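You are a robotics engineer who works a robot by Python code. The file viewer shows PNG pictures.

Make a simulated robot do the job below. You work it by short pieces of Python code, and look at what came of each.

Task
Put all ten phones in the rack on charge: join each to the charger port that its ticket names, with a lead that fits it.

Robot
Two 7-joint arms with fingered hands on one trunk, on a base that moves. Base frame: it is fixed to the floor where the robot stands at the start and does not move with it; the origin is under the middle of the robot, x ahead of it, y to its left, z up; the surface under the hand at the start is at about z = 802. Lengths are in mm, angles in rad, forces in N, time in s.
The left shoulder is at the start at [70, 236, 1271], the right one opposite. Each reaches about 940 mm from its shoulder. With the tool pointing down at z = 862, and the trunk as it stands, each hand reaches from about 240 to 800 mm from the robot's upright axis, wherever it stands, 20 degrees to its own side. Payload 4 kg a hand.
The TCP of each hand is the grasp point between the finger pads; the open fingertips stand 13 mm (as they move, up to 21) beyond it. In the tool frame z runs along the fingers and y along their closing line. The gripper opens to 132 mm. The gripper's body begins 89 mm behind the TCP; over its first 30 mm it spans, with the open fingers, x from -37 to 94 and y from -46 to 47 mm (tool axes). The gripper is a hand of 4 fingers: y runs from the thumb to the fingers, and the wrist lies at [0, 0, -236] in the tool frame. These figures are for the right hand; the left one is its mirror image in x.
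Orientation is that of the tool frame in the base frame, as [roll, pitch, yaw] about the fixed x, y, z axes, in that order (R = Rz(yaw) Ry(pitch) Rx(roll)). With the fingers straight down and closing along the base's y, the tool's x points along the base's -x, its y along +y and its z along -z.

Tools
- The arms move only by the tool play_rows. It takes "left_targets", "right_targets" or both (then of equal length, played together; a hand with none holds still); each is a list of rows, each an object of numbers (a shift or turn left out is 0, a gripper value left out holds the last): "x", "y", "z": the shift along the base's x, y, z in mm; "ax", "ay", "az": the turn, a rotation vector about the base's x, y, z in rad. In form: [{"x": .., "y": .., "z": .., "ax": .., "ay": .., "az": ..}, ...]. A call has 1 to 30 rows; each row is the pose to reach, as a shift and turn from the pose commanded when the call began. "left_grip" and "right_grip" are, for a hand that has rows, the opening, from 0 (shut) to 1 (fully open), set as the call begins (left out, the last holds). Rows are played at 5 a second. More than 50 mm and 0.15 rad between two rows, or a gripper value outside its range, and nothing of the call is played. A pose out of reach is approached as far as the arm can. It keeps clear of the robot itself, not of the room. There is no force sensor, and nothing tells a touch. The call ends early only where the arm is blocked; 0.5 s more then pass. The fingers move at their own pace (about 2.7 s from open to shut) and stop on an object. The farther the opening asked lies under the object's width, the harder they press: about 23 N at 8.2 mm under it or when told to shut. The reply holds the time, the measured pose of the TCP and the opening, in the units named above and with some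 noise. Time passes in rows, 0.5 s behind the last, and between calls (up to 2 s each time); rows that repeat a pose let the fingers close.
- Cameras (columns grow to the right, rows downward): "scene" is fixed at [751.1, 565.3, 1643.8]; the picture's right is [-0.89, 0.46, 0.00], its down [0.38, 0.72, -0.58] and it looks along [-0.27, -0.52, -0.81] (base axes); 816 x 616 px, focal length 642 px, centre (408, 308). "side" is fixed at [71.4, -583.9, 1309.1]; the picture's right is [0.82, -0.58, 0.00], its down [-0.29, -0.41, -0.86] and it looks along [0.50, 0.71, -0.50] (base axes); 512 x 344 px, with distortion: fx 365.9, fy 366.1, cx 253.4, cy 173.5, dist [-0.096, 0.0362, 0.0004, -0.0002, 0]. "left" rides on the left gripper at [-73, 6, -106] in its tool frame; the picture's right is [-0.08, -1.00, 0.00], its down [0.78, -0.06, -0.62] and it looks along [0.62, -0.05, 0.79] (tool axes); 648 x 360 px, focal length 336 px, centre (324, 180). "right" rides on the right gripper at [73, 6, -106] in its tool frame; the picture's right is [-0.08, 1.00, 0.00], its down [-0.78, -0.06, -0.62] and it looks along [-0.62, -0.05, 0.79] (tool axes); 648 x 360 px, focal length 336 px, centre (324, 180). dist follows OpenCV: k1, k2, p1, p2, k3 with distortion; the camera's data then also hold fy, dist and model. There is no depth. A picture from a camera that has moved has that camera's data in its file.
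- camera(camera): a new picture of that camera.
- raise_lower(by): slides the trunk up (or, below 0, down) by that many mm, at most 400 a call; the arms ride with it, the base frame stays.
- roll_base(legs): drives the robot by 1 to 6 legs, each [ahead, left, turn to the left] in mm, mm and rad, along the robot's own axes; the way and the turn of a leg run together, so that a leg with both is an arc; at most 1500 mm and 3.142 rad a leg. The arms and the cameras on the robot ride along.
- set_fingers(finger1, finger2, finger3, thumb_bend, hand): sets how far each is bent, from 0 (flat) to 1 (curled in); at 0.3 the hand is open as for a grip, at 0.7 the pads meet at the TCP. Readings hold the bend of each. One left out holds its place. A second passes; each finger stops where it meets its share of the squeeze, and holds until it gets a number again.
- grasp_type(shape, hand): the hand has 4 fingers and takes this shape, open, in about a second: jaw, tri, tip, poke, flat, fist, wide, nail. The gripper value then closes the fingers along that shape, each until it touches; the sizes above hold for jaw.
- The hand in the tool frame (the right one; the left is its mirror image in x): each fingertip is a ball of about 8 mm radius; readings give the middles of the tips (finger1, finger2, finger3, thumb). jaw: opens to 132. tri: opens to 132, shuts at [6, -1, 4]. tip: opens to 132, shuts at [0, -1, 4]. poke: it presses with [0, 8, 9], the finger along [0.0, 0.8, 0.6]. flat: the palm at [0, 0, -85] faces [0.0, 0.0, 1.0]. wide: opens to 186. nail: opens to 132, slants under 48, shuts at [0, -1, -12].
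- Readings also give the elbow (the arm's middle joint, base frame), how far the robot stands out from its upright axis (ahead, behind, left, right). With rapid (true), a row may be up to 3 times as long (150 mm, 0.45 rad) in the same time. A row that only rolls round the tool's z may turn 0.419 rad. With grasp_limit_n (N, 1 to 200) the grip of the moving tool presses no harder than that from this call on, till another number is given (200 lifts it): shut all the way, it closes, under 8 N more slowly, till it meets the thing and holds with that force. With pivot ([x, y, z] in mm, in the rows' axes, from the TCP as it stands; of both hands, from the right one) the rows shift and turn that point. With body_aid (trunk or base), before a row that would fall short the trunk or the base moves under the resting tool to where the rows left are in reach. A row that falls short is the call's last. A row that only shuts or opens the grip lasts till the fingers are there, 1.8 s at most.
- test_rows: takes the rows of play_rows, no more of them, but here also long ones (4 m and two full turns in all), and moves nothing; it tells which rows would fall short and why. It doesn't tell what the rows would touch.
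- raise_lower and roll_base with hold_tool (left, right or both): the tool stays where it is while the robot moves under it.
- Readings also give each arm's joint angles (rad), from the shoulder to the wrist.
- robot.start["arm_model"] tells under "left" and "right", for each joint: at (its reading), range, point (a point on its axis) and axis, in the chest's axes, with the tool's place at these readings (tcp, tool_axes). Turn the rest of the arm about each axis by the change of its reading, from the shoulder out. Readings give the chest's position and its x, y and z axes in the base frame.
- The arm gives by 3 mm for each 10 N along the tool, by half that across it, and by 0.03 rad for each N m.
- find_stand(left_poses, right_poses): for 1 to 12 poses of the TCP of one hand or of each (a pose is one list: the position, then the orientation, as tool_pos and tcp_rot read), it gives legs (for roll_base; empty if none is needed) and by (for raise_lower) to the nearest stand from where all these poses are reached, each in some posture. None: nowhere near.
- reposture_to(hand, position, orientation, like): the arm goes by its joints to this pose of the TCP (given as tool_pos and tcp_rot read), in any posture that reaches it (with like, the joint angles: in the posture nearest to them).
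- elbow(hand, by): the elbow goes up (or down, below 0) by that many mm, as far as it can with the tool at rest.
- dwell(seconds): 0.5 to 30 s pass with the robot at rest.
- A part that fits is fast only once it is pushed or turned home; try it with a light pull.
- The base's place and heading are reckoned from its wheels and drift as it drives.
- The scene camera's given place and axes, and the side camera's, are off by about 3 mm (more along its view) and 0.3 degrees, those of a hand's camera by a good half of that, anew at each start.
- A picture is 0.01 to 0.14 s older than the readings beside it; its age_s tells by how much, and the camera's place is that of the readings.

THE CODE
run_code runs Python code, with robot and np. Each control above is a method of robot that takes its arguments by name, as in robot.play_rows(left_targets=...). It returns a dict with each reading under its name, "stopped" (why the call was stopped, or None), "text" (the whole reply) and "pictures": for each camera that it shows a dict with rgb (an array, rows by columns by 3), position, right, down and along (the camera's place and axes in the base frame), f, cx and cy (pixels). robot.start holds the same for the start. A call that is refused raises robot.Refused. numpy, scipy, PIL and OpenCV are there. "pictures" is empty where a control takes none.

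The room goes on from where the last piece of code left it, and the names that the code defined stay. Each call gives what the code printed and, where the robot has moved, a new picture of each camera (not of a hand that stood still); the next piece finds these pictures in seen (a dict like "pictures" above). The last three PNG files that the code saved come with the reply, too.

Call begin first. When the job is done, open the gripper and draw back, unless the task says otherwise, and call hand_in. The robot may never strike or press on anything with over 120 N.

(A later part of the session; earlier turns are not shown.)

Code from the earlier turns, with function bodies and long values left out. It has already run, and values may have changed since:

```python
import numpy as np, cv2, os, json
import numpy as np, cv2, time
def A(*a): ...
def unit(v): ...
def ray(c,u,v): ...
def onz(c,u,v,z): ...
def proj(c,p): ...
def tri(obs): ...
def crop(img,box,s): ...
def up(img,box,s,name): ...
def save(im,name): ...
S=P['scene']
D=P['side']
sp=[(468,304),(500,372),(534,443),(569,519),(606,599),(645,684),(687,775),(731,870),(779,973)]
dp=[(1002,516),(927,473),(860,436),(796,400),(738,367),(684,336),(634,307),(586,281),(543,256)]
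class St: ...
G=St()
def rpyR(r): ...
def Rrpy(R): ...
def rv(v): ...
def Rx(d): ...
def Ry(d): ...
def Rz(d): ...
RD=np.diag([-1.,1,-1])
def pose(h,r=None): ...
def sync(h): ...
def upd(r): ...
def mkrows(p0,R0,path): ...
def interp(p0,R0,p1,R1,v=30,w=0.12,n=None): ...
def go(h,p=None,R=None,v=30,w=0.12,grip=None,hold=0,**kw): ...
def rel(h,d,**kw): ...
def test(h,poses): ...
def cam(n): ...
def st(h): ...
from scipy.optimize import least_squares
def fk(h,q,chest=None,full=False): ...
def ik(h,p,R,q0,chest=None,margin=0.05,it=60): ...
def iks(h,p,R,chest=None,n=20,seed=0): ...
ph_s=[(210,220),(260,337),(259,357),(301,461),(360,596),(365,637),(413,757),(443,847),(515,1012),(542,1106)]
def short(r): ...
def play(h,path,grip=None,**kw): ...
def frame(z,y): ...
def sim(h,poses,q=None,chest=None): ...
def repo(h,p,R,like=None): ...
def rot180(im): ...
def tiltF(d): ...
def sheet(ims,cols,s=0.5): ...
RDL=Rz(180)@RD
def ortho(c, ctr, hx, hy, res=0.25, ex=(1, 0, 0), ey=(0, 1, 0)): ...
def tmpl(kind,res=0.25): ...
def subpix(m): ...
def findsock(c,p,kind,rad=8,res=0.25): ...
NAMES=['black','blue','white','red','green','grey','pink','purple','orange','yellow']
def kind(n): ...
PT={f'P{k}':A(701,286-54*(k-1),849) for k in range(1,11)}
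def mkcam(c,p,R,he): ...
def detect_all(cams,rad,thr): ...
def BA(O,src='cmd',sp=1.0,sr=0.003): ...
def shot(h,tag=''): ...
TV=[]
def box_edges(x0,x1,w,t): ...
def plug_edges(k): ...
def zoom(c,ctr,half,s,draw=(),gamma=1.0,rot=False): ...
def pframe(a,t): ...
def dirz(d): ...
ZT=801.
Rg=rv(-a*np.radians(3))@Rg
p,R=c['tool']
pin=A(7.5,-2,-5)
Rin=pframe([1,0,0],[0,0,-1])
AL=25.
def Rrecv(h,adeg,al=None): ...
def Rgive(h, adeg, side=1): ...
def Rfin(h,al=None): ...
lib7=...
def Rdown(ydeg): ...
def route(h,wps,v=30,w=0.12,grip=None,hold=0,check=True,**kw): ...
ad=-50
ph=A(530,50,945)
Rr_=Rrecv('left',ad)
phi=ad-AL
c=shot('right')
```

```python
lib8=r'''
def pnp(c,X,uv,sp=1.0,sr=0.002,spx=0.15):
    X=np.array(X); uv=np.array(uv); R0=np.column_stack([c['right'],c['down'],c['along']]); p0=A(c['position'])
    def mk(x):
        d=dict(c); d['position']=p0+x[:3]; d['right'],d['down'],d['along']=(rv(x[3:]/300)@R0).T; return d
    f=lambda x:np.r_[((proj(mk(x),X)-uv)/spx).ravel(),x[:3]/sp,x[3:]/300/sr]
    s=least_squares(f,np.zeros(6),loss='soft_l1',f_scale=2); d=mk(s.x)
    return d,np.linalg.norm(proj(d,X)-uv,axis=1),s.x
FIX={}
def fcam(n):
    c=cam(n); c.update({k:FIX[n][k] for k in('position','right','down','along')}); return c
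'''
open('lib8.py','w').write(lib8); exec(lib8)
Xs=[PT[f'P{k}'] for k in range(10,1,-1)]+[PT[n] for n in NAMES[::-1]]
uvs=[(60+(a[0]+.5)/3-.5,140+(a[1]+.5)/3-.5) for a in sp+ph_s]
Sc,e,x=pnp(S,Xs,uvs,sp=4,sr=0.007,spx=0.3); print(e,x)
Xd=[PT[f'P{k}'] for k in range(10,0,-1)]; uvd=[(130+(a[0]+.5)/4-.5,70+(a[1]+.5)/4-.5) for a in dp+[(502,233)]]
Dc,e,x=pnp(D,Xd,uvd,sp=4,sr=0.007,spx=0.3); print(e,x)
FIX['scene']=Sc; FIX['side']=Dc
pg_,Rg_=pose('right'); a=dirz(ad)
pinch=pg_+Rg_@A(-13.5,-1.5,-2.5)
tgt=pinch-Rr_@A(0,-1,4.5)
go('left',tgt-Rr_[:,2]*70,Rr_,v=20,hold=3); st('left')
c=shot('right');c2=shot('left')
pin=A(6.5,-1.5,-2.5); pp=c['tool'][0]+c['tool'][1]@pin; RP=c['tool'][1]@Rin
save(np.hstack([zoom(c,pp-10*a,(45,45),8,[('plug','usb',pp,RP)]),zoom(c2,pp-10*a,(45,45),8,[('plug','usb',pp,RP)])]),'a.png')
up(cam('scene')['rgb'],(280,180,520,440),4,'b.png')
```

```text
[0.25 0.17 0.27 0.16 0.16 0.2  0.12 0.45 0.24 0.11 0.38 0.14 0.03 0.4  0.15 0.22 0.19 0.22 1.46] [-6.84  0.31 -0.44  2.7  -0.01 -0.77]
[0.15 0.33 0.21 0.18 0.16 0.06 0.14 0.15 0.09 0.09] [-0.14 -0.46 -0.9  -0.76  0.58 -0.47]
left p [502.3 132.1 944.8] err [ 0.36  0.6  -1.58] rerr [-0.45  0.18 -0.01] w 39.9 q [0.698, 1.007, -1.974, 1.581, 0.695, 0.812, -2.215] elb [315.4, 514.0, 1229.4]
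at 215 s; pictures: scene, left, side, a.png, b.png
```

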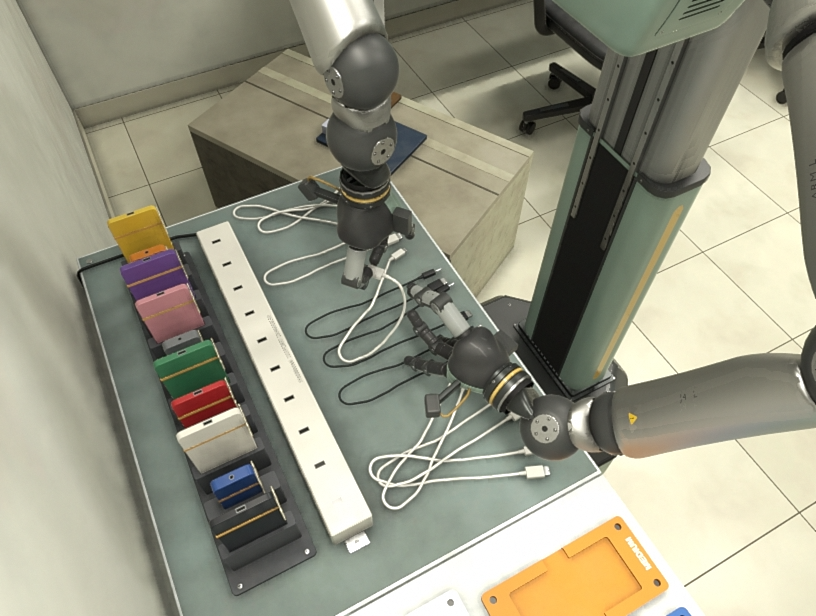

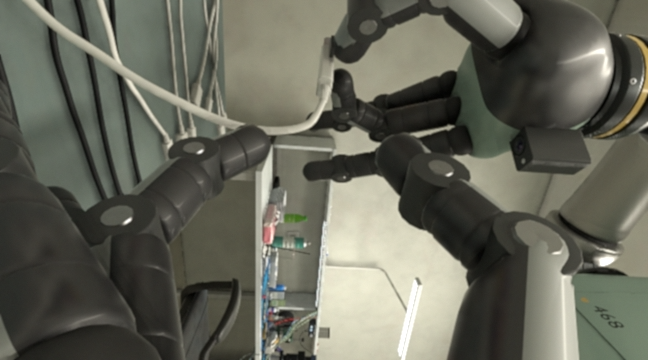

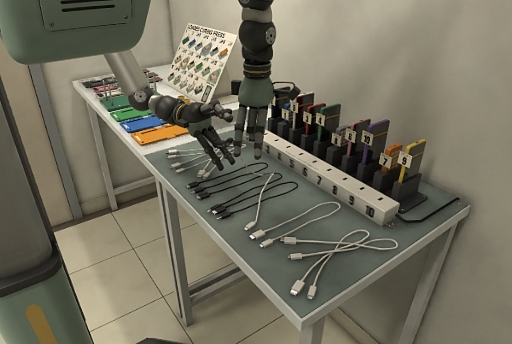

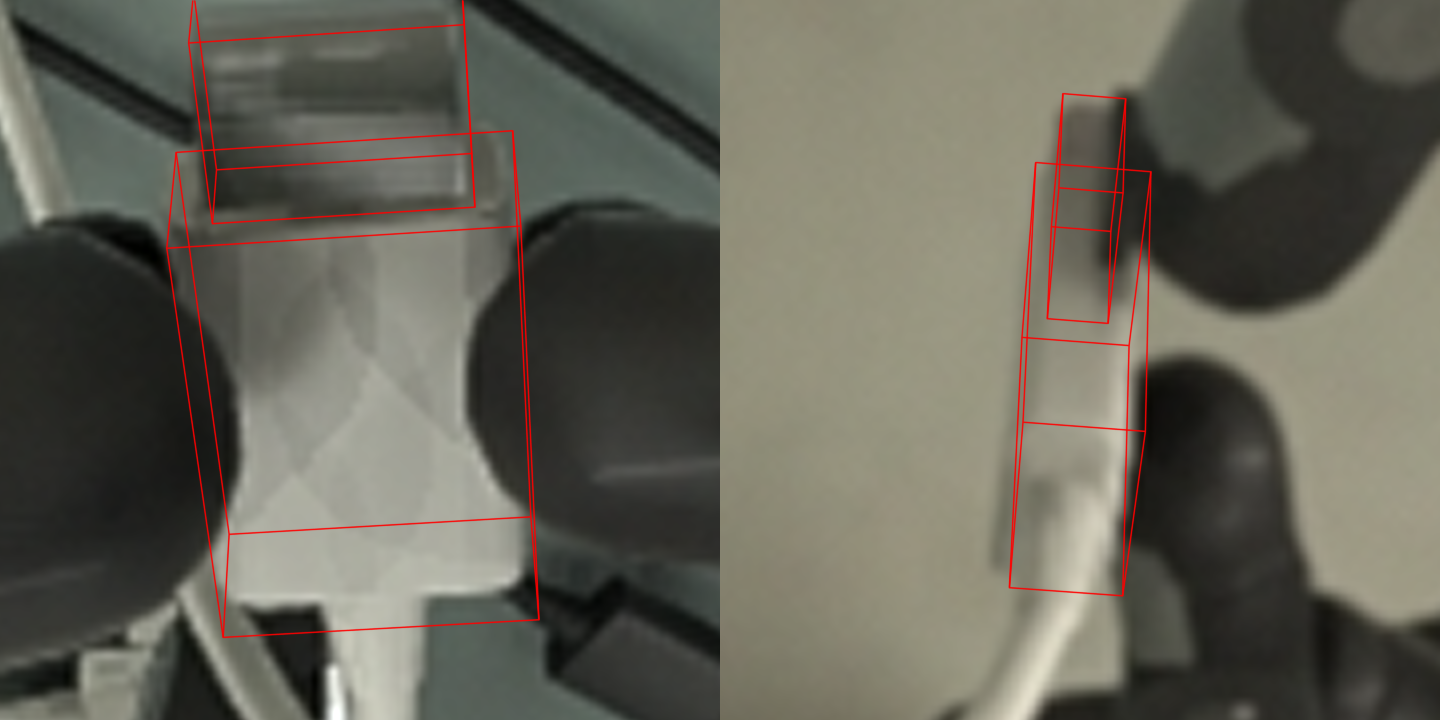

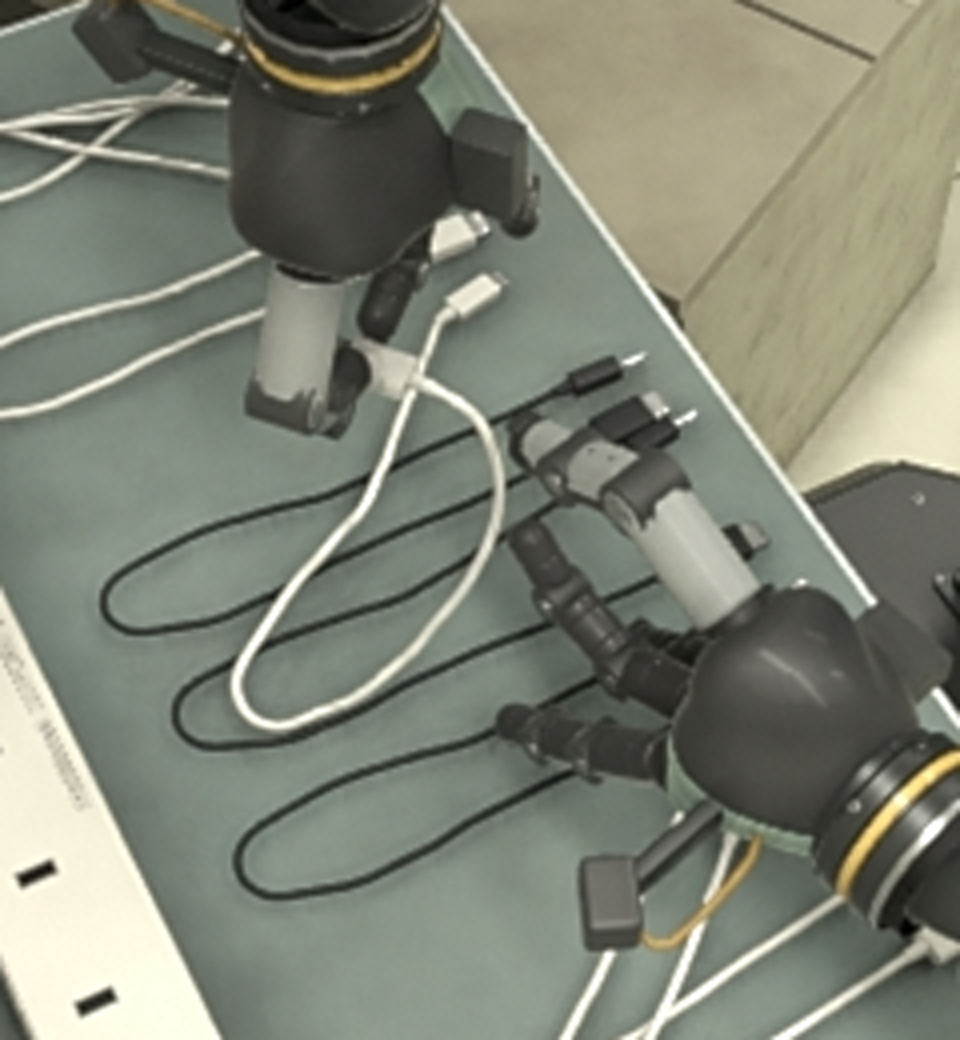

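```python
from scipy.interpolate import splprep, splev
def curve(pts,n=200):
    pts=np.array(pts,float); tck,u=splprep(pts.T,s=0,k=min(3,len(pts)-1)); return np.array(splev(np.linspace(0,1,n),tck)).T
sc=curve([(415,378),(460,398),(490,440),(500,490),(487,560),(440,630),(380,685),(300,725)])/4+A(280,180)
for uv in [(326,92),(322,110),(305,125),(280,130),(250,128),(220,120),(180,102),(130,75),(80,42),(40,15)]:
    best=min([tri([(c2,*uv),(Sc,*s)]) for s in sc],key=lambda t:t[1][0])
    print(uv,best[0],best[1][0],'in receiver frame at grasp',Rr_.T@(best[0]-tgt))
```

```text
(326, 92) [517.09  66.83 947.39] 0.05 in receiver frame at grasp [ 2.1  -1.01 -3.6 ]
(322, 110) [520.63 134.08 943.57] 0.03 in receiver frame at grasp [-18.73   2.81 -67.65]
(305, 125) [511.24 118.87 937.84] 0.0 in receiver frame at grasp [ -5.72   8.53 -55.39]
(280, 130) [505.43 107.47 927.08] 0.03 in receiver frame at grasp [  2.84  19.3  -45.88]
(250, 128) [505.47 107.53 914.23] 0.02 in receiver frame at grasp [  2.8   32.15 -45.93]
(220, 120) [508.7  110.27 902.34] 0.0 in receiver frame at grasp [ -1.04  44.03 -47.74]
(180, 102) [515.42 112.79 887.52] 0.08 in receiver frame at grasp [ -8.18  58.86 -48.44]
(130, 75) [524.36 111.79 868.85] 0.0 in receiver frame at grasp [-16.56  77.53 -45.15]
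(80, 42) [534.83 108.93 850.36] 0.04 in receiver frame at grasp [-25.93  96.02 -39.68]
(40, 15) [543.18 104.93 834.78] 0.13 in receiver frame at grasp [-32.96 111.6  -33.66]
at 215 s; pictures: none, as the robot has not moved
```

```python
xL=Rr_[:,0]; zL=Rr_[:,2]
tgt=tgt+A(0,0,0.5)
route('left',[(tgt-70*zL-24*xL,Rr_),(tgt-28*zL-24*xL,Rr_),(tgt-13*a,Rr_)],v=6,grip=0.15,hold=3); st('left'); print(G.last['left_fingertips'])
def both(pin,k='usb',s=7,half=50,extra=()):
    c=shot('right');c2=shot('left')
    pp=c['tool'][0]+c['tool'][1]@pin; RP=c['tool'][1]@Rin
    d=[('plug',k,pp,RP)]+list(extra)
    save(np.hstack([zoom(x,pp-14*RP[:,0],half,s,d) for x in(c,c2)]),'a.png'); return c,c2
c,c2=both(pin)
```

```text
left p [512.8  74.1 945.8] err [ 1.1   0.25 -1.08] rerr [-0.45  0.18 -0.01] w 19.6 q [0.738, 0.908, -2.004, 1.613, 0.67, 0.684, -2.244] elb [340.4, 489.9, 1213.6]
[[-23.2, 100.8, -9.8], [-0.6, 17.2, 4.8], [22.6, 100.3, -9.5], [-0.2, -18.9, 2.4]]
at 221 s; pictures: scene, left, side, a.png
```

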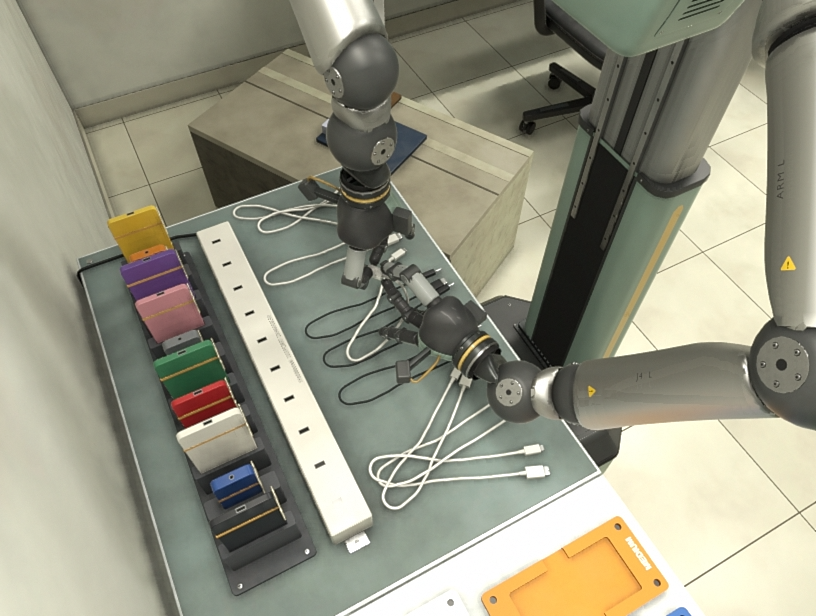

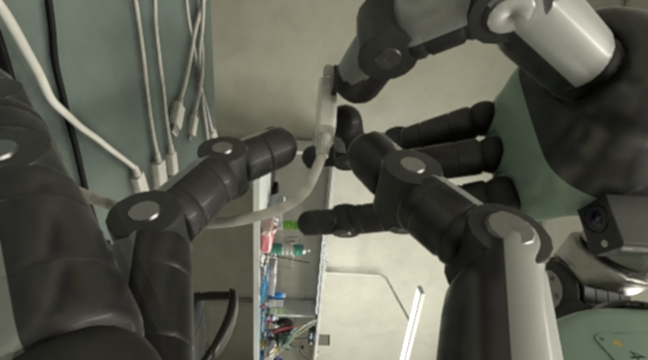

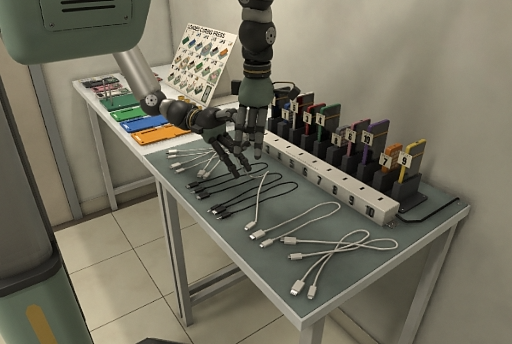

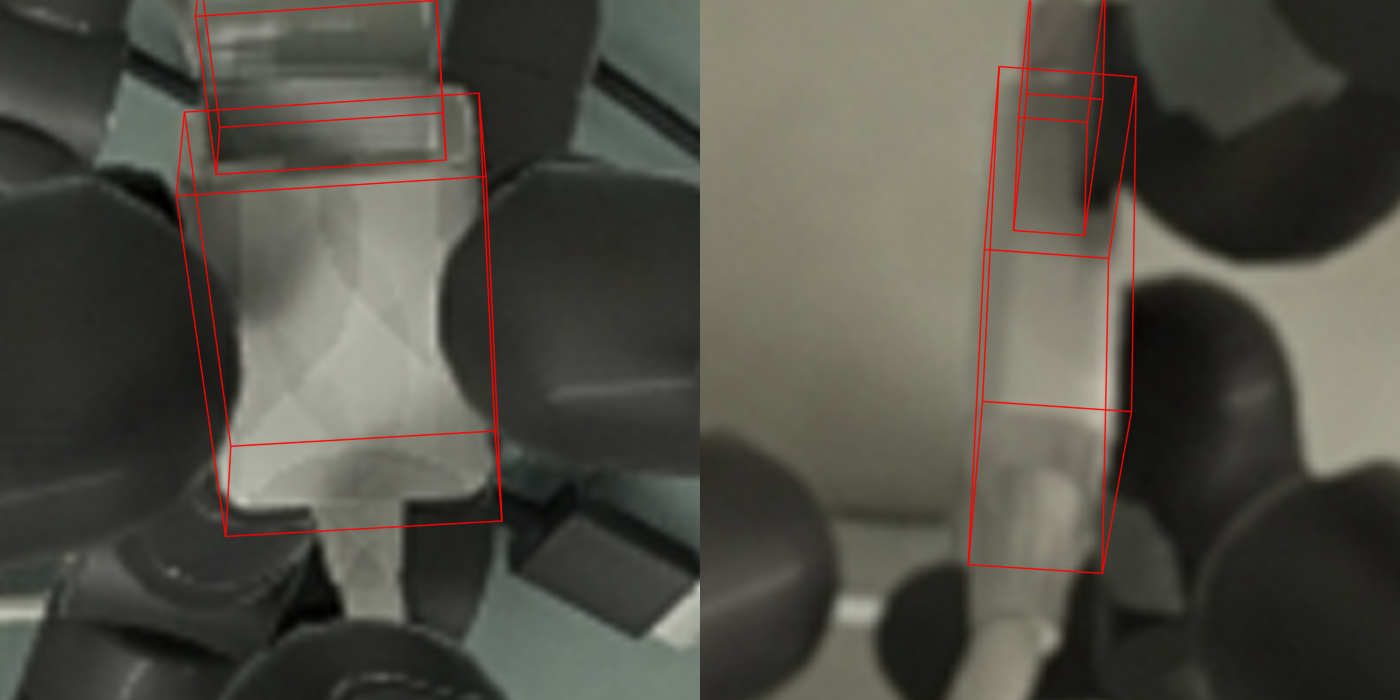

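```python
tgt=tgt+A(0,0,0.7)
go('left',tgt,Rr_,v=3,hold=2); st('left'); st('right')
c,c2=both(pin); os.rename('a.png','a0.png')
go('left',grip=0,hold=8,grasp_limit_n=15); st('left'); st('right'); print(G.last['left_fingertips'],G.last['right_fingertips'])
c,c2=both(pin)
```

```text
left p [520.6  63.9 946.8] err [ 0.55  0.01 -0.78] rerr [-0.45  0.18 -0.01] w 19.6 q [0.749, 0.885, -1.993, 1.606, 0.658, 0.668, -2.238] elb [344.1, 487.6, 1212.0]
right p [528.7  48.3 944.9] err [-1.3 -1.7 -0.1] rerr [-0.25  0.21 -0.19] w 8.7 q [1.744, -0.108, -2.225, 1.74, -0.883, 0.066, -0.45] elb [527.4, -173.8, 1438.4]
left p [520.5  63.8 946.4] err [ 0.45 -0.09 -1.18] rerr [-0.45  0.18 -0.01] w 3.4 q [0.749, 0.885, -1.993, 1.606, 0.658, 0.668, -2.238] elb [344.1, 487.6, 1212.0]
right p [528.7  48.5 945.4] err [-1.3 -1.5  0.4] rerr [-0.25  0.21 -0.19] w 8.8 q [1.745, -0.108, -2.225, 1.742, -0.883, 0.066, -0.45] elb [532.2, -172.9, 1439.0]
[[-23.4, 77.9, 2.5], [0.3, 9.0, 5.3], [22.6, 77.9, 3.4], [0.3, -12.2, 2.8]] [[22.7, 82.5, 1.2], [0.4, 11.0, -11.1], [-22.2, 83.7, 0.8], [1.0, -16.0, -12.0]]
at 226 s; pictures: scene, left, side, a0.png, a.png
```

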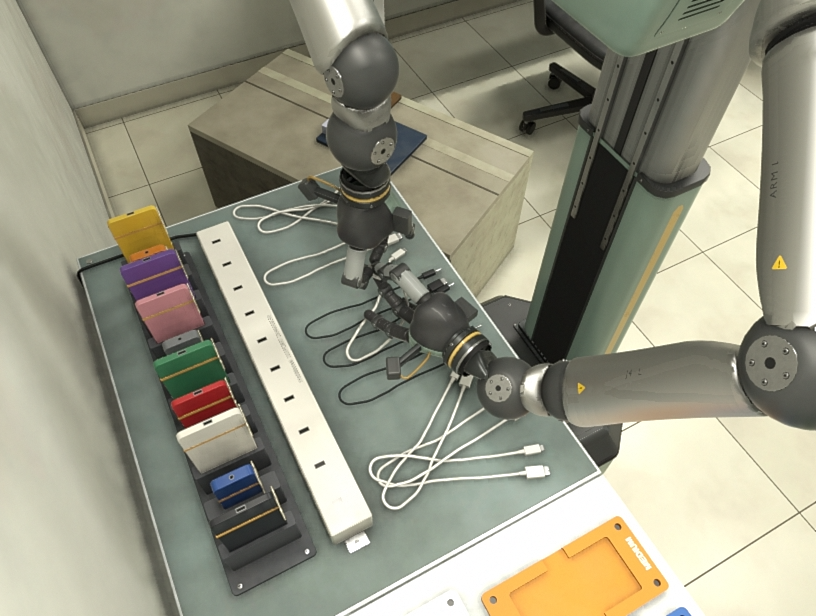

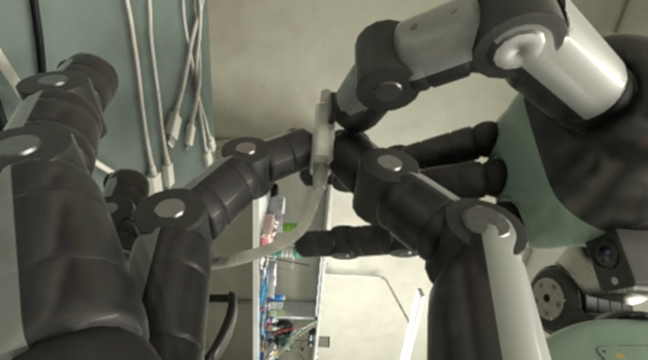

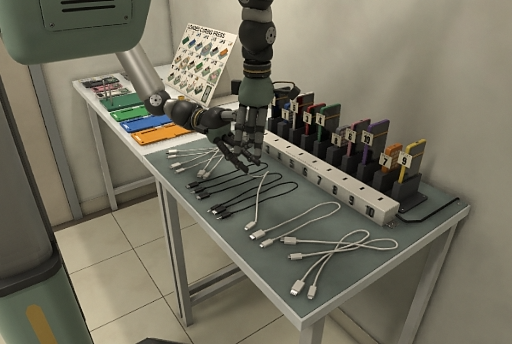

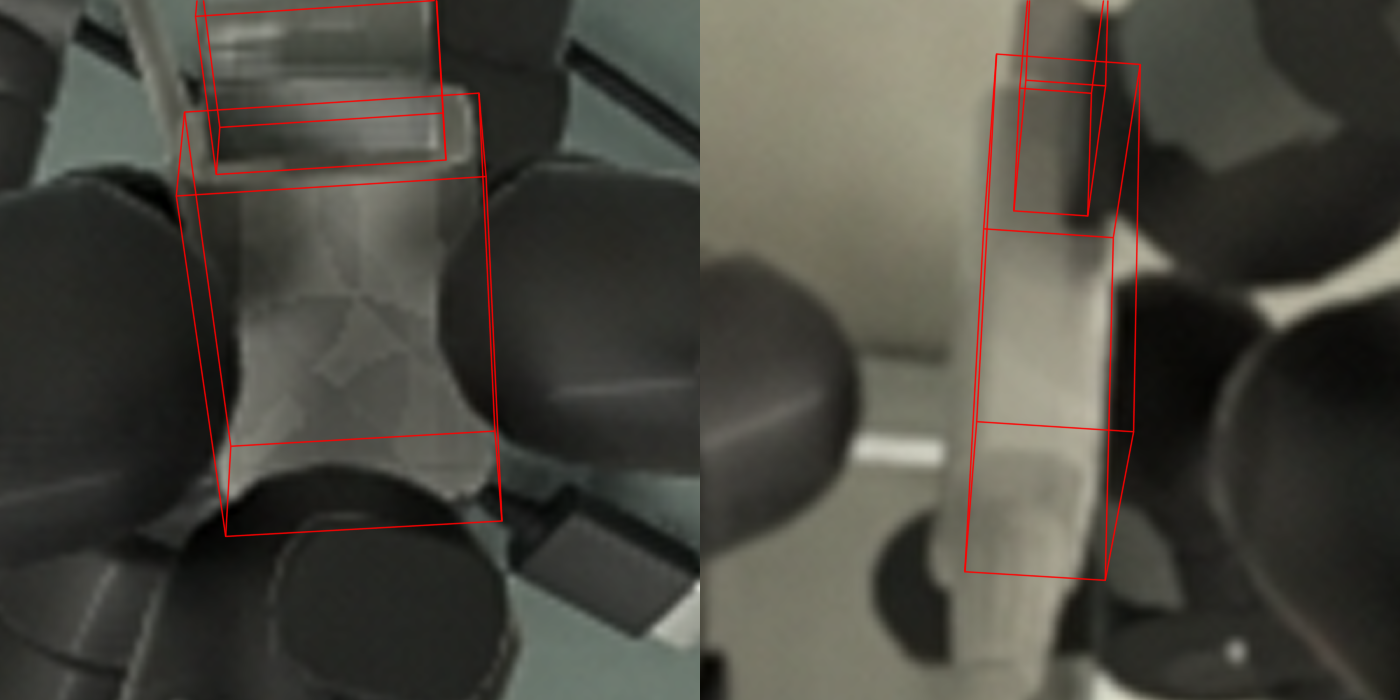

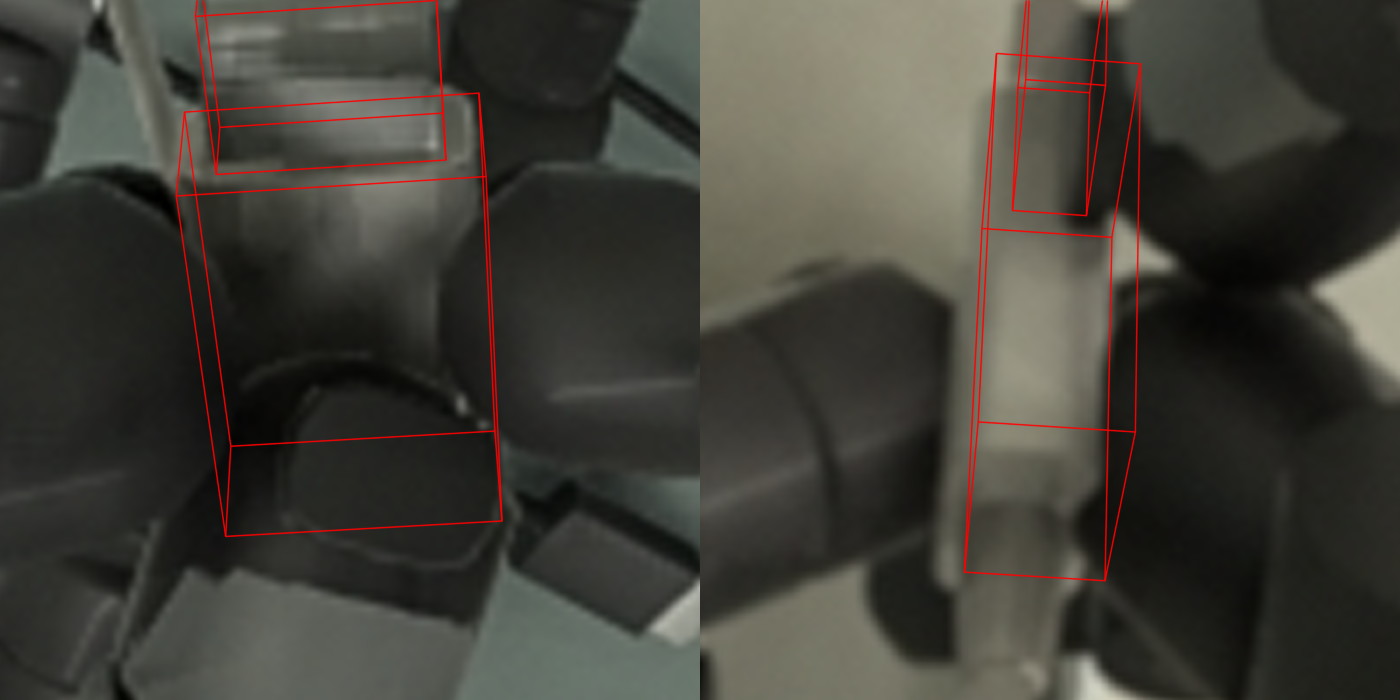

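```python
cL0=c2
go('right',grip=0.25,hold=4)
rel('right',a*12+A(0,0,10),v=6)
rel('right',A(0,0,10),v=6,hold=2)
st('left'); st('right'); print(G.last['left_fingertips'])
c=shot('right');c2=shot('left')
pl_,Rl_=c2['tool']
RinL=pframe([-np.sin(np.radians(AL)),0,np.cos(np.radians(AL))],[0,-1,0])
pinL=A(0,-1.5,4.5)+20*RinL[:,0]
d=[('plug','usb',pl_+Rl_@pinL,Rl_@RinL)]
save(np.hstack([zoom(x,pl_+Rl_@(pinL-8*RinL[:,0]),55,6.5,d) for x in(c,c2)]),'a.png')
```

```text
left p [520.5  64.1 946.7] err [ 0.45  0.21 -0.88] rerr [-0.45  0.18 -0.01] w 3.4 q [0.747, 0.887, -1.993, 1.606, 0.658, 0.668, -2.238] elb [344.1, 487.6, 1212.0]
right p [536.7  40.4 965.6] err [-1.01 -0.41  0.6 ] rerr [-0.25  0.21 -0.19] w 32.3 q [1.787, -0.07, -2.206, 1.772, -0.897, 0.093, -0.461] elb [531.8, -186.4, 1454.9]
[[-23.4, 77.9, 2.5], [0.3, 9.0, 5.3], [22.6, 77.9, 3.4], [-0.1, -10.2, 3.5]]
at 230 s; pictures: scene, right, side, a.png
```

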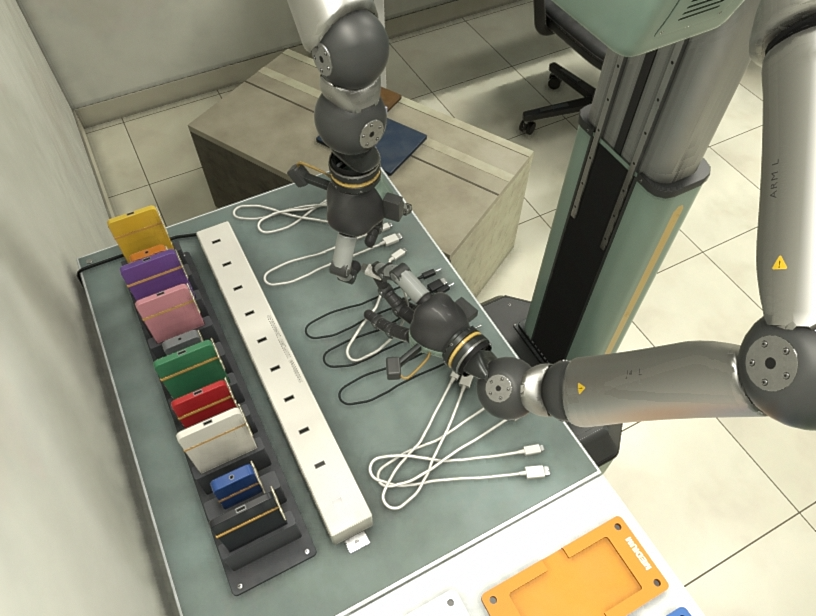

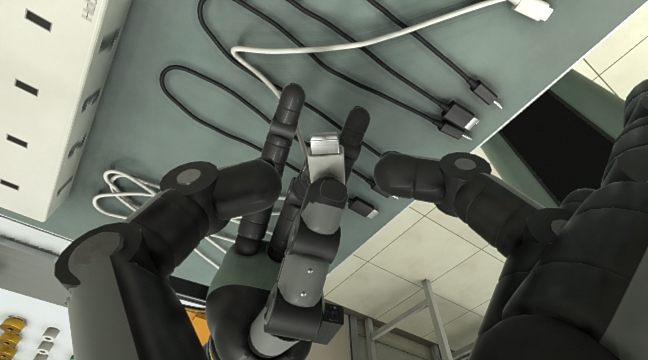

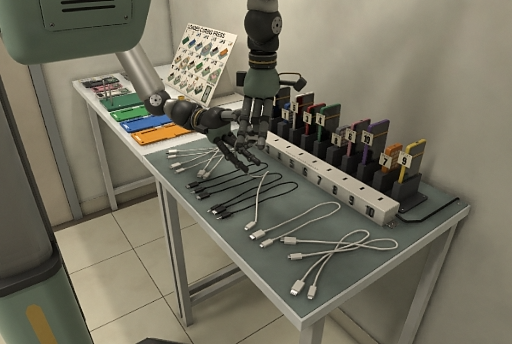

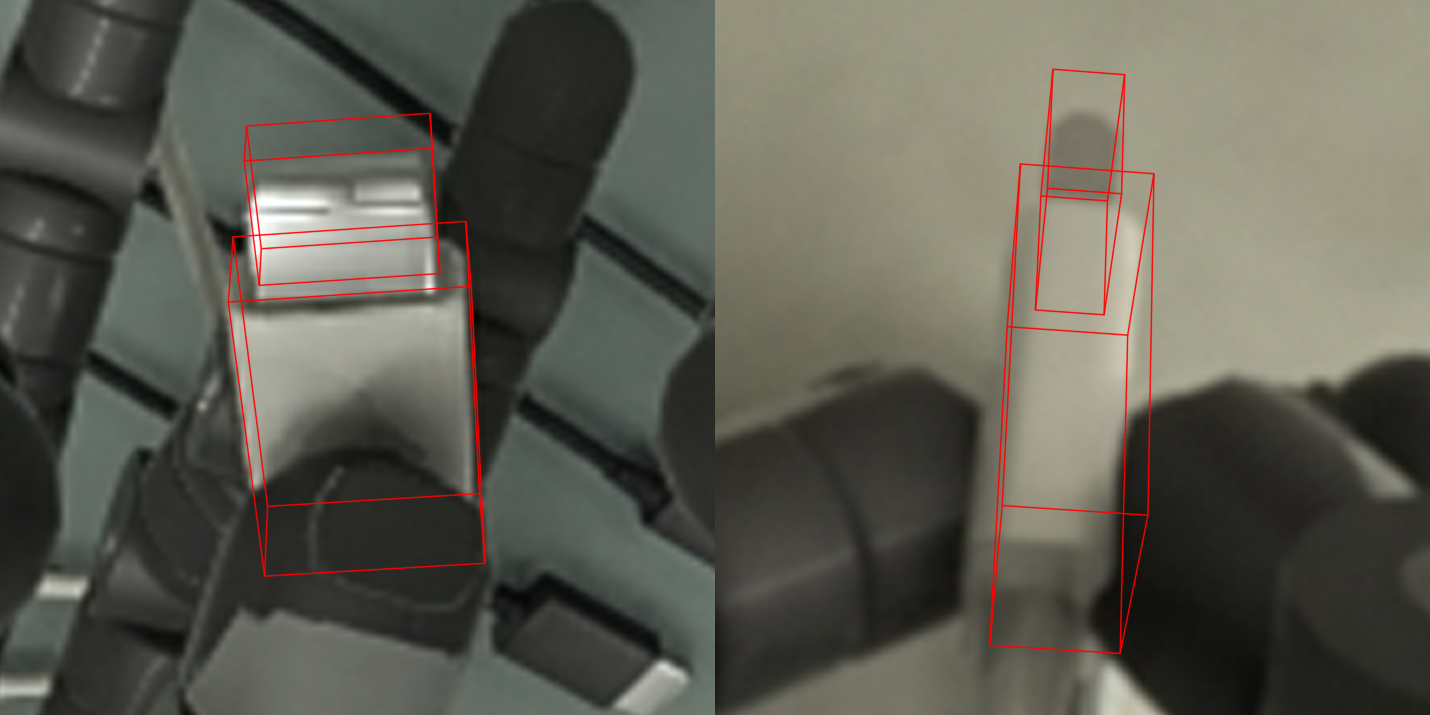

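```python
lib9=r'''
from scipy.spatial import ConvexHull
from scipy.ndimage import map_coordinates
PLUG={'usb':dict(L=24,W=16,T=8,r=1.5,tl=9.0,tw=12,tt=4.5,tr=0.3,ch=1.0),'c':dict(L=22,W=12,T=6.5,r=1.5,tl=6.6,tw=8.3,tt=2.5,tr=0.5,ch=0.7),'pin':dict(L=22,W=10,T=8,r=1.5,tl=12,tw=3.5,tt=3.5,tr=1.75,ch=1.0)}
def rrect(x,w,t,r):
    r=max(min(r,w/2,t/2),1e-3); o=[]
    for k,(sy,sz) in enumerate([(1,1),(-1,1),(-1,-1),(1,-1)]):
        for an in np.linspace(0,90,4)+90*k: o.append([x,sy*(w/2-r)+r*np.cos(np.radians(an)),sz*(t/2-r)+r*np.sin(np.radians(an))])
    return np.array(o)
def parts(m):
    B=np.vstack([rrect(-m['L'],m['W'],m['T'],m['r']),rrect(0,m['W'],m['T'],m['r'])])
    c=m['ch']; T=np.vstack([rrect(0,m['tw'],m['tt'],m['tr']),rrect(m['tl']-c,m['tw'],m['tt'],m['tr']),rrect(m['tl'],m['tw']-c,m['tt']-1.6*c,m['tr'])])
    return B,T
def contour(c,k,p,R,amin=-99,step=1.2):
    m=PLUG[k] if isinstance(k,str) else k; PP=parts(m); UV=[proj(c,p+V@R.T) for V in PP]; H=[ConvexHull(u) for u in UV]; X=[];N=[];ID=[]
    camp=R.T@(c['position']-p); front=0 if camp[0]<0 else 1
    for i in range(2):
        v=H[i].vertices
        for a,b in zip(v,np.roll(v,-1)):
            d=UV[i][b]-UV[i][a]; L=np.linalg.norm(d)
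            if L<1e-6: continue
            n=max(1,int(round(L/step))) if L>step*0.6 else (1 if (a%2) else 0)
            for s in (np.arange(n)+.5)/max(n,1):
                u=UV[i][a]+s*d; x=PP[i][a]+s*(PP[i][b]-PP[i][a])
                ins=(H[1-i].equations[:,:2]@u+H[1-i].equations[:,2]).max()<0.5
                if x[0]<amin or (ins and i!=front): continue
                X.append(x); N.append([d[1]/L,-d[0]/L]); ID.append((i,a,b,s))
    return np.array(X),np.array(N),ID
def edges(c,uv,N,rad,sig):
    s=np.arange(-rad-1,rad+1.01,0.25); Q=uv[:,None,:]+s[None,:,None]*N[:,None,:]; Tn=np.c_[-N[:,1],N[:,0]]
    im=c['rgb'].astype(np.float32); im=np.sqrt(im+8)*10
    pr=0
    for o in(-0.8,0,0.8):
        q=(Q+o*Tn[:,None,:]).astype(np.float32); pr=pr+cv2.remap(im,q[...,0],q[...,1],cv2.INTER_CUBIC)/3
    g=np.linalg.norm(pr[:,4:]-pr[:,:-4],axis=2); ss=s[2:-2]
    loc=np.zeros_like(g,bool); loc[:,1:-1]=(g[:,1:-1]>=g[:,:-2])&(g[:,1:-1]>=g[:,2:])
    sc=np.where(loc,np.sqrt(g)*np.exp(-ss**2/(2*sig**2)),0); j=np.clip(sc.argmax(1),1,len(ss)-2); i=np.arange(len(j))
    den=g[i,j-1]-2*g[i,j]+g[i,j+1]; dj=np.where(den<-1e-6,0.5*(g[i,j-1]-g[i,j+1])/np.minimum(den,-1e-6),0)
    return ss[j]+0.25*np.clip(dj,-1,1),np.where(sc.max(1)>0,g[i,j],0)
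def escore(c,uv,N):
    im=c.get('_im')
    if im is None: im=c['_im']=np.sqrt(cv2.GaussianBlur(c['rgb'].astype(np.float32),(0,0),0.5)+8)*10
    a=(uv+0.8*N).astype(np.float32); b=(uv-0.8*N).astype(np.float32)
    d=cv2.remap(im,a[None,:,0],a[None,:,1],cv2.INTER_LINEAR)[0]-cv2.remap(im,b[None,:,0],b[None,:,1],cv2.INTER_LINEAR)[0]
    return np.sqrt(np.linalg.norm(d,axis=1)+1)
def fitplug(cs,k,p,R,sig=(2,1,1,3,3,3),amin=-99,piv=-10,ns=1500,rel=0.0,seed=0):
    # sig: prior sd along a,w,t (mm) and about a,w,t (deg); piv: turning point on the axis
    sg=A(sig); p=A(p); am=amin if isinstance(amin,(list,tuple)) else [amin]*len(cs); pv=A(piv,0,0)
    def mk(x):
        R2=R@rv(np.radians(x[3:6])); return p+R@(pv+x[:3])-R2@pv,R2
    rng=np.random.default_rng(seed); C=[contour(c,k,p,R,a) for c,a in zip(cs,am)]
    def sc(x):
        p2,R2=mk(x); return sum(escore(c,proj(c,p2+X@R2.T),N).sum() for c,(X,N,_) in zip(cs,C))/ntot-0.04*((x/sg)**2).sum()
    ntot=sum(len(t[0]) for t in C); mu=np.zeros(6); sd=sg.copy()
    for it in range(5 if ns else 0):
        xs=mu+sd*rng.standard_normal((ns if it==0 else ns//5,6)); xs[0]=mu; v=np.array([sc(x) for x in xs]); el=xs[np.argsort(-v)[:15]]
        mu=el[0] if it==4 else el[:8].mean(0); sd=np.maximum(el.std(0),sg*0.08)
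    x=np.r_[mu,np.zeros(3)]
    for rad,s in[(2.5,1.5),(2,1.0),(1.5,0.8),(1.5,0.7)]:
        p2,R2=mk(x); D=[]
        for n,(c,a) in enumerate(zip(cs,am)):
            dp=x[6:]*(n>0)
            X,N,_=contour(c,k,p2+dp,R2,a); uv=proj(c,p2+dp+X@R2.T); o,g=edges(c,uv,N,rad,s); D.append((X,N,uv+o[:,None]*N,np.clip((g-2)/8,0,1)))
        def f(x):
            p2,R2=mk(x); return np.concatenate([((proj(c,p2+x[6:]*(n>0)+X@R2.T)-U)*N).sum(1)*w/0.8 for n,(c,(X,N,U,w)) in enumerate(zip(cs,D))]+[x[:6]/sg*0.5,x[6:]/max(rel,1e-3)*0.5])
        r=least_squares(f,x,loss='cauchy',f_scale=0.5); x=r.x
    p2,R2=mk(x); return p2,R2,x,sc(x[:6])
def zoom(c,ctr,half,s,draw=(),gamma=1.0,rot=False):
    u,v=proj(c,ctr) if len(ctr)==3 else ctr
    hw,hh=(half,half) if np.isscalar(half) else half
    M=np.array([[s,0,-s*(u-hw)],[0,s,-s*(v-hh)]],float)
    im=cv2.warpAffine(c['rgb'],M,(int(2*hw*s),int(2*hh*s)),flags=cv2.INTER_CUBIC)
    if gamma!=1: im=(255*(im/255.)**gamma).astype(np.uint8)
    im=np.ascontiguousarray(im)
    f=lambda p:tuple(int(round(x*16)) for x in M@np.r_[proj(c,p),1])
    for d in draw:
        if d[0]=='plug':
            _,k,p,R=d[:4]; col=d[4] if len(d)>4 else (255,0,0)
            for x in contour(c,k,p,R)[0]: cv2.circle(im,f(p+R@x),14,col,-1,cv2.LINE_AA,4)
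        if d[0]=='pt': cv2.circle(im,f(d[1]),48,d[2] if len(d)>2 else (0,255,0),1,cv2.LINE_AA,4)
        if d[0]=='line': cv2.line(im,f(d[1]),f(d[2]),d[3] if len(d)>3 else (0,255,0),1,cv2.LINE_AA,4)
    return im[::-1,::-1].copy() if rot else im
'''
open('lib9.py','w').write(lib9); exec(lib9)
t=time.time()
p0=pl_+Rl_@(pinL-1.5*RinL[:,0]); R0=Rl_@RinL
pF,RF,x,s=fitplug([c2,c],'usb',p0,R0,sig=(1.5,1,1,3,3,3),amin=[-20,-12],rel=0.8); print(x,s,time.time()-t)
save(np.hstack([zoom(cc,pF-8*RF[:,0],55,6.5,[('plug','usb',pF+x[6:]*n,RF)]) for n,cc in enumerate((c2,c))]),'a.png')
# table plugs, to check the model sizes
ims=[]
for k,ctr,ang in [('usb',(435.4,-35),175),('c',(431,-66),175),('pin',(405,-2.5),180)]:
    aa=dirz(ang); m=PLUG[k]; p0=A(*ctr,ZT+m['T']/2)+aa*m['L']/2
    for cc in [TV[2],TV[3]]:
        p1,R1,x1,s=fitplug([cc],k,p0,pframe(aa,[0,0,1]),sig=(2,2,0.2,0.3,0.3,3)); print(k,p1,x1,s)
        ims.append(zoom(cc,p1-6*aa,(30,50),7,[('plug',k,p1,R1)]))
save(sheet(ims,3,1),'b.png')
```

```text
[-1.17  0.18 -1.05  0.12 -3.5  -0.37  0.14  0.22 -0.13] 4.9955398510340485 0.9961183071136475
usb [424.24 -35.17 804.32] [-0.9   1.31 -0.67  0.01  0.09 -0.93  0.    0.    0.  ] 6.3674672814444815
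usb [425.19 -33.65 804.15] [-1.69 -0.53 -1.44 -0.15 -3.42  0.39  0.    0.    0.  ] -0.5626446809968186
c [420.94 -67.1  804.29] [-1.08  2.13  0.02  0.02 -0.13 -0.9   0.    0.    0.  ] 6.429019903023901
c [423.13 -65.95 801.64] [-3.15  0.72 -2.68 -0.11 -0.43 -0.49  0.    0.    0.  ] -0.8358729492657382
pin [394.91  -3.52 804.5 ] [-0.9   1.   -0.02  4.54  2.77 -0.    0.    0.    0.  ] -7.881850668721047
pin [397.56  -0.83 800.96] [-3.56 -1.63 -4.05  0.05 -0.05 -0.23  0.    0.    0.  ] -10.964518954253641
at 230 s; pictures: a.png, b.png
```

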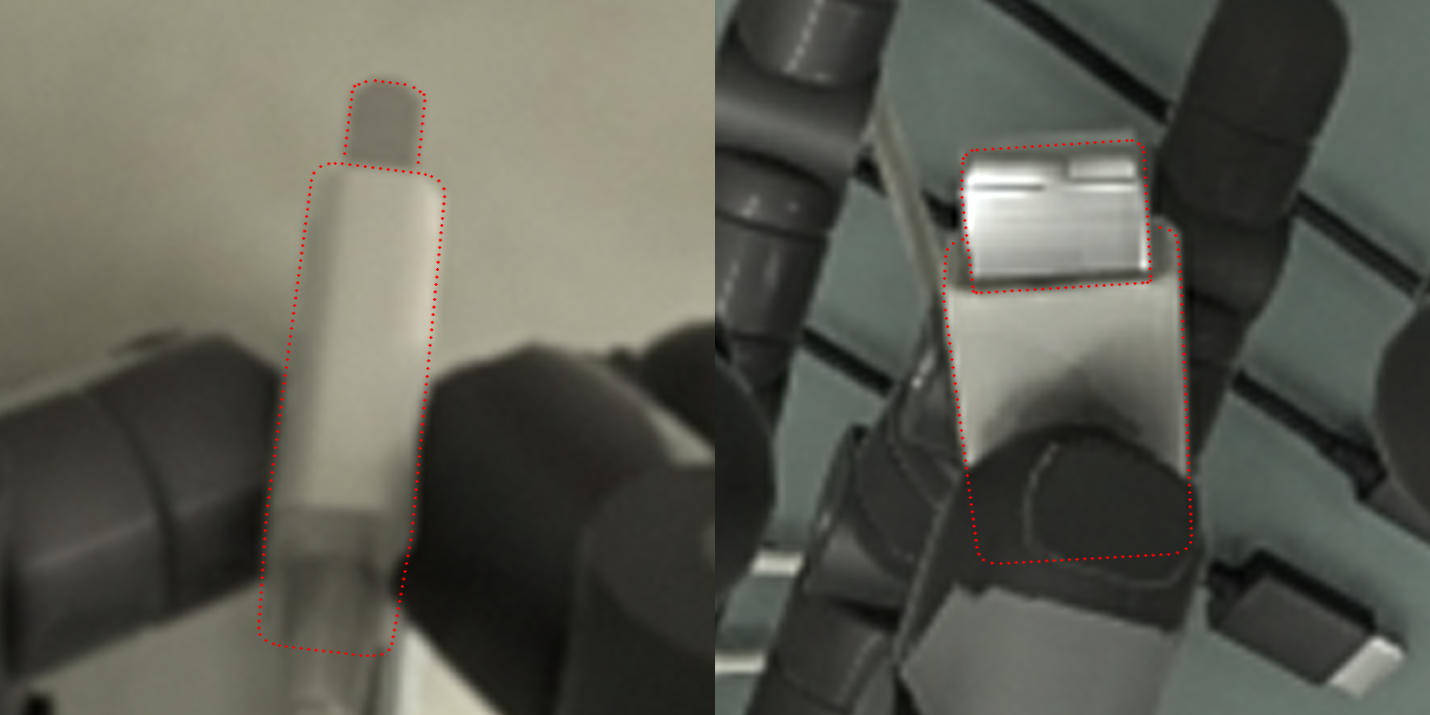

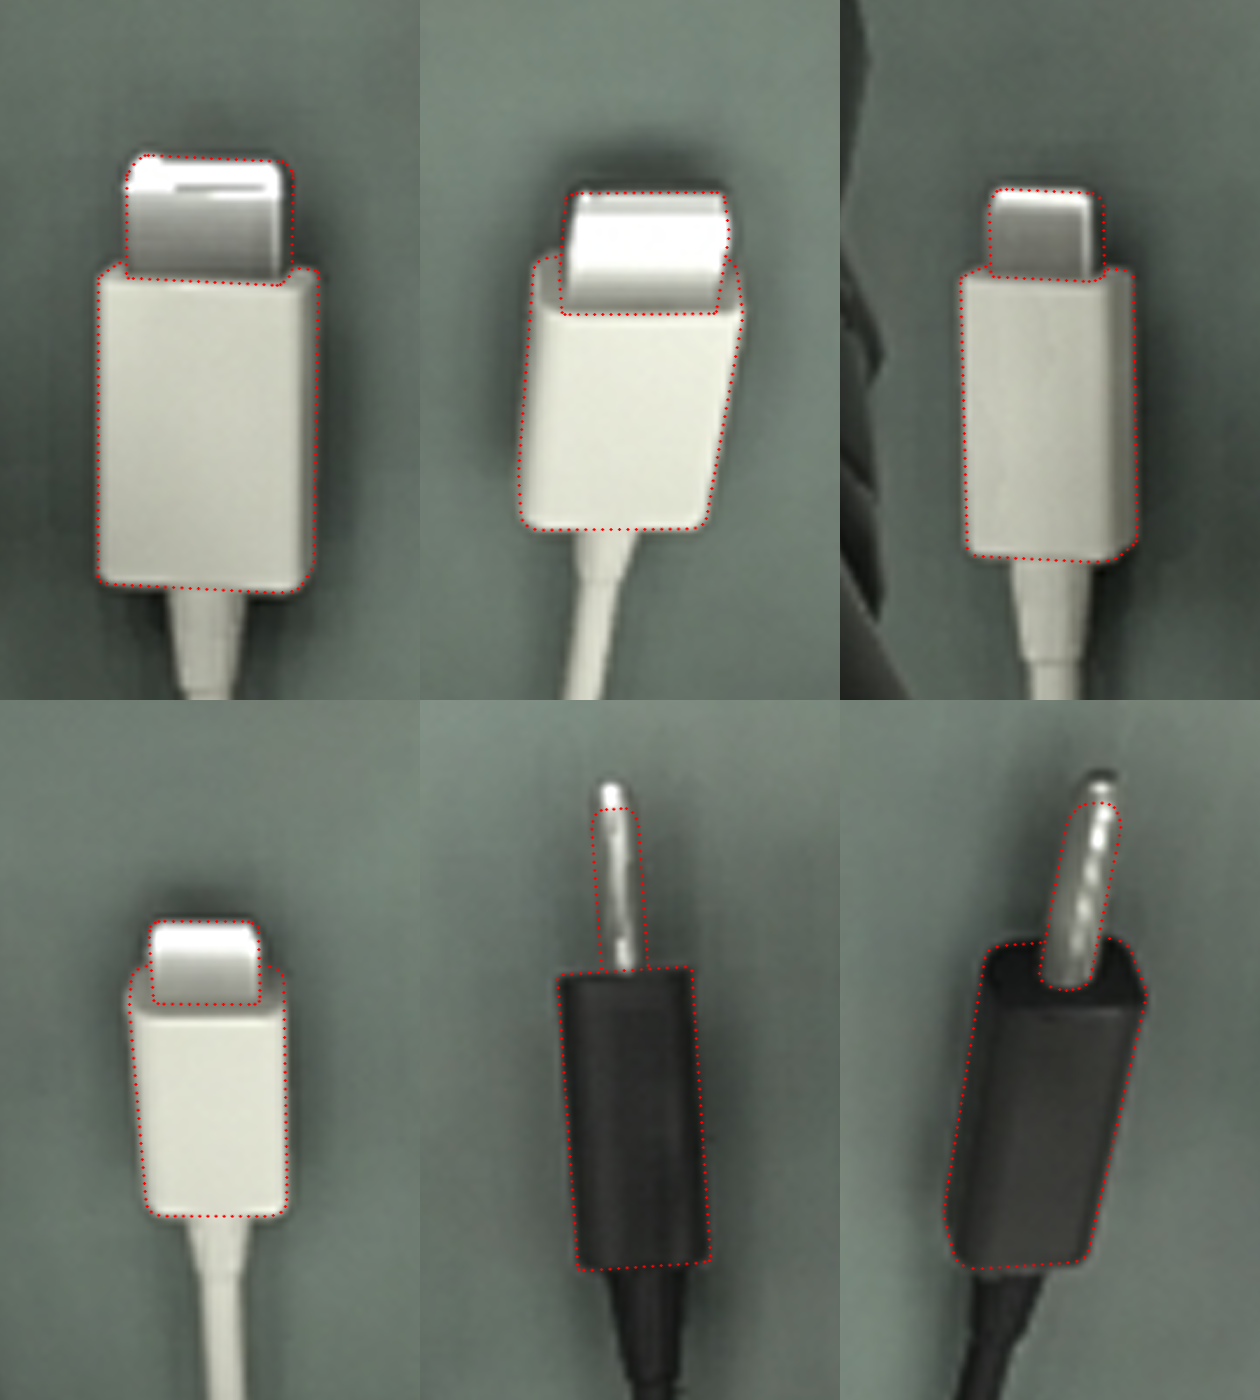

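```python
PLUG['pin'].update(tl=14,T=7.5)
def fitdims(k,insts):
    keys=['L','W','T','r','tl','tw','tt']; m0=dict(PLUG[k]); st_=[]
    for cc,ctr,ang in insts:
        aa=dirz(ang); p0=A(*ctr,ZT+m0['T']/2)+aa*m0['L']/2
        p1,R1,x1,s=fitplug([cc],k,p0,pframe(aa,[0,0,1]),sig=(2,2,0.3,1,1,3)); st_.append([cc,p1,R1])
    x=np.zeros(7+4*len(st_))
    def mm(x): m=dict(m0); m.update({q:m0[q]+x[i] for i,q in enumerate(keys)}); return m
    def ps(x,i): y=x[7+4*i:11+4*i]; return st_[i][1]+y[:3], Rz(y[3])@st_[i][2]
    for it in range(4):
        D=[]
        for i,(cc,_,_) in enumerate(st_):
            p,R=ps(x,i); X,N,ID=contour(cc,mm(x),p,R); uv=proj(cc,p+X@R.T); o,g=edges(cc,uv,N,1.5,0.8); D.append((np.array(ID),N,uv+o[:,None]*N,np.clip((g-2)/8,0,1)))
        def f(x):
            B,T=parts(mm(x)); V=np.vstack([B,T]); out=[]
            for i,(ID,N,U,w) in enumerate(D):
                o=ID[:,0].astype(int)*len(B); X=V[o+ID[:,1].astype(int)]*(1-ID[:,3:])+V[o+ID[:,2].astype(int)]*ID[:,3:]
                p,R=ps(x,i); out+=[((proj(st_[i][0],p+X@R.T)-U)*N).sum(1)*w/0.8,[(p[2]-ZT-m0['T']/2)/0.8]]
            return np.concatenate(out+[x[:7]*0.3])
        x=least_squares(f,x,loss='cauchy',f_scale=0.5).x
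    print(k,{q:round(v,2) for q,v in mm(x).items()},[round(ps(x,i)[0][2],1) for i in range(len(st_))])
fitdims('usb',[(TV[i],(436.4,-35.5),175) for i in range(4)]+[(TV[i],(430,-98),181) for i in (0,1,3)]+[(TV[i],(407,29),179) for i in (2,3)])
fitdims('c',[(TV[i],(432,-66.5),175) for i in range(4)]+[(TV[i],(427,-129),182) for i in (0,1,3)])
fitdims('pin',[(TV[i],(406,-3),180) for i in (1,2,3)]+[(TV[i],(403.5,65),179) for i in (2,3)])
```

```text
usb {'L': np.float64(23.83), 'W': np.float64(15.99), 'T': np.float64(8.22), 'r': np.float64(1.88), 'tl': np.float64(8.73), 'tw': np.float64(11.9), 'tt': np.float64(4.55), 'tr': 0.3, 'ch': 1.0} [np.float64(803.4), np.float64(805.0), np.float64(805.3), np.float64(805.2), np.float64(803.9), np.float64(805.6), np.float64(804.4), np.float64(803.2), np.float64(800.9)]
c {'L': np.float64(21.89), 'W': np.float64(12.1), 'T': np.float64(6.99), 'r': np.float64(2.04), 'tl': np.float64(6.57), 'tw': np.float64(8.14), 'tt': np.float64(2.18), 'tr': 0.5, 'ch': 0.7} [np.float64(804.6), np.float64(804.0), np.float64(805.3), np.float64(801.9), np.float64(804.6), np.float64(804.1), np.float64(804.0)]
pin {'L': np.float64(21.7), 'W': np.float64(9.89), 'T': np.float64(9.03), 'r': np.float64(2.24), 'tl': np.float64(14.0), 'tw': np.float64(3.56), 'tt': np.float64(2.55), 'tr': 1.75, 'ch': 1.0} [np.float64(804.8), np.float64(804.7), np.float64(803.8), np.float64(804.9), np.float64(802.0)]
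at 230 s; pictures: none, as the robot has not moved
```

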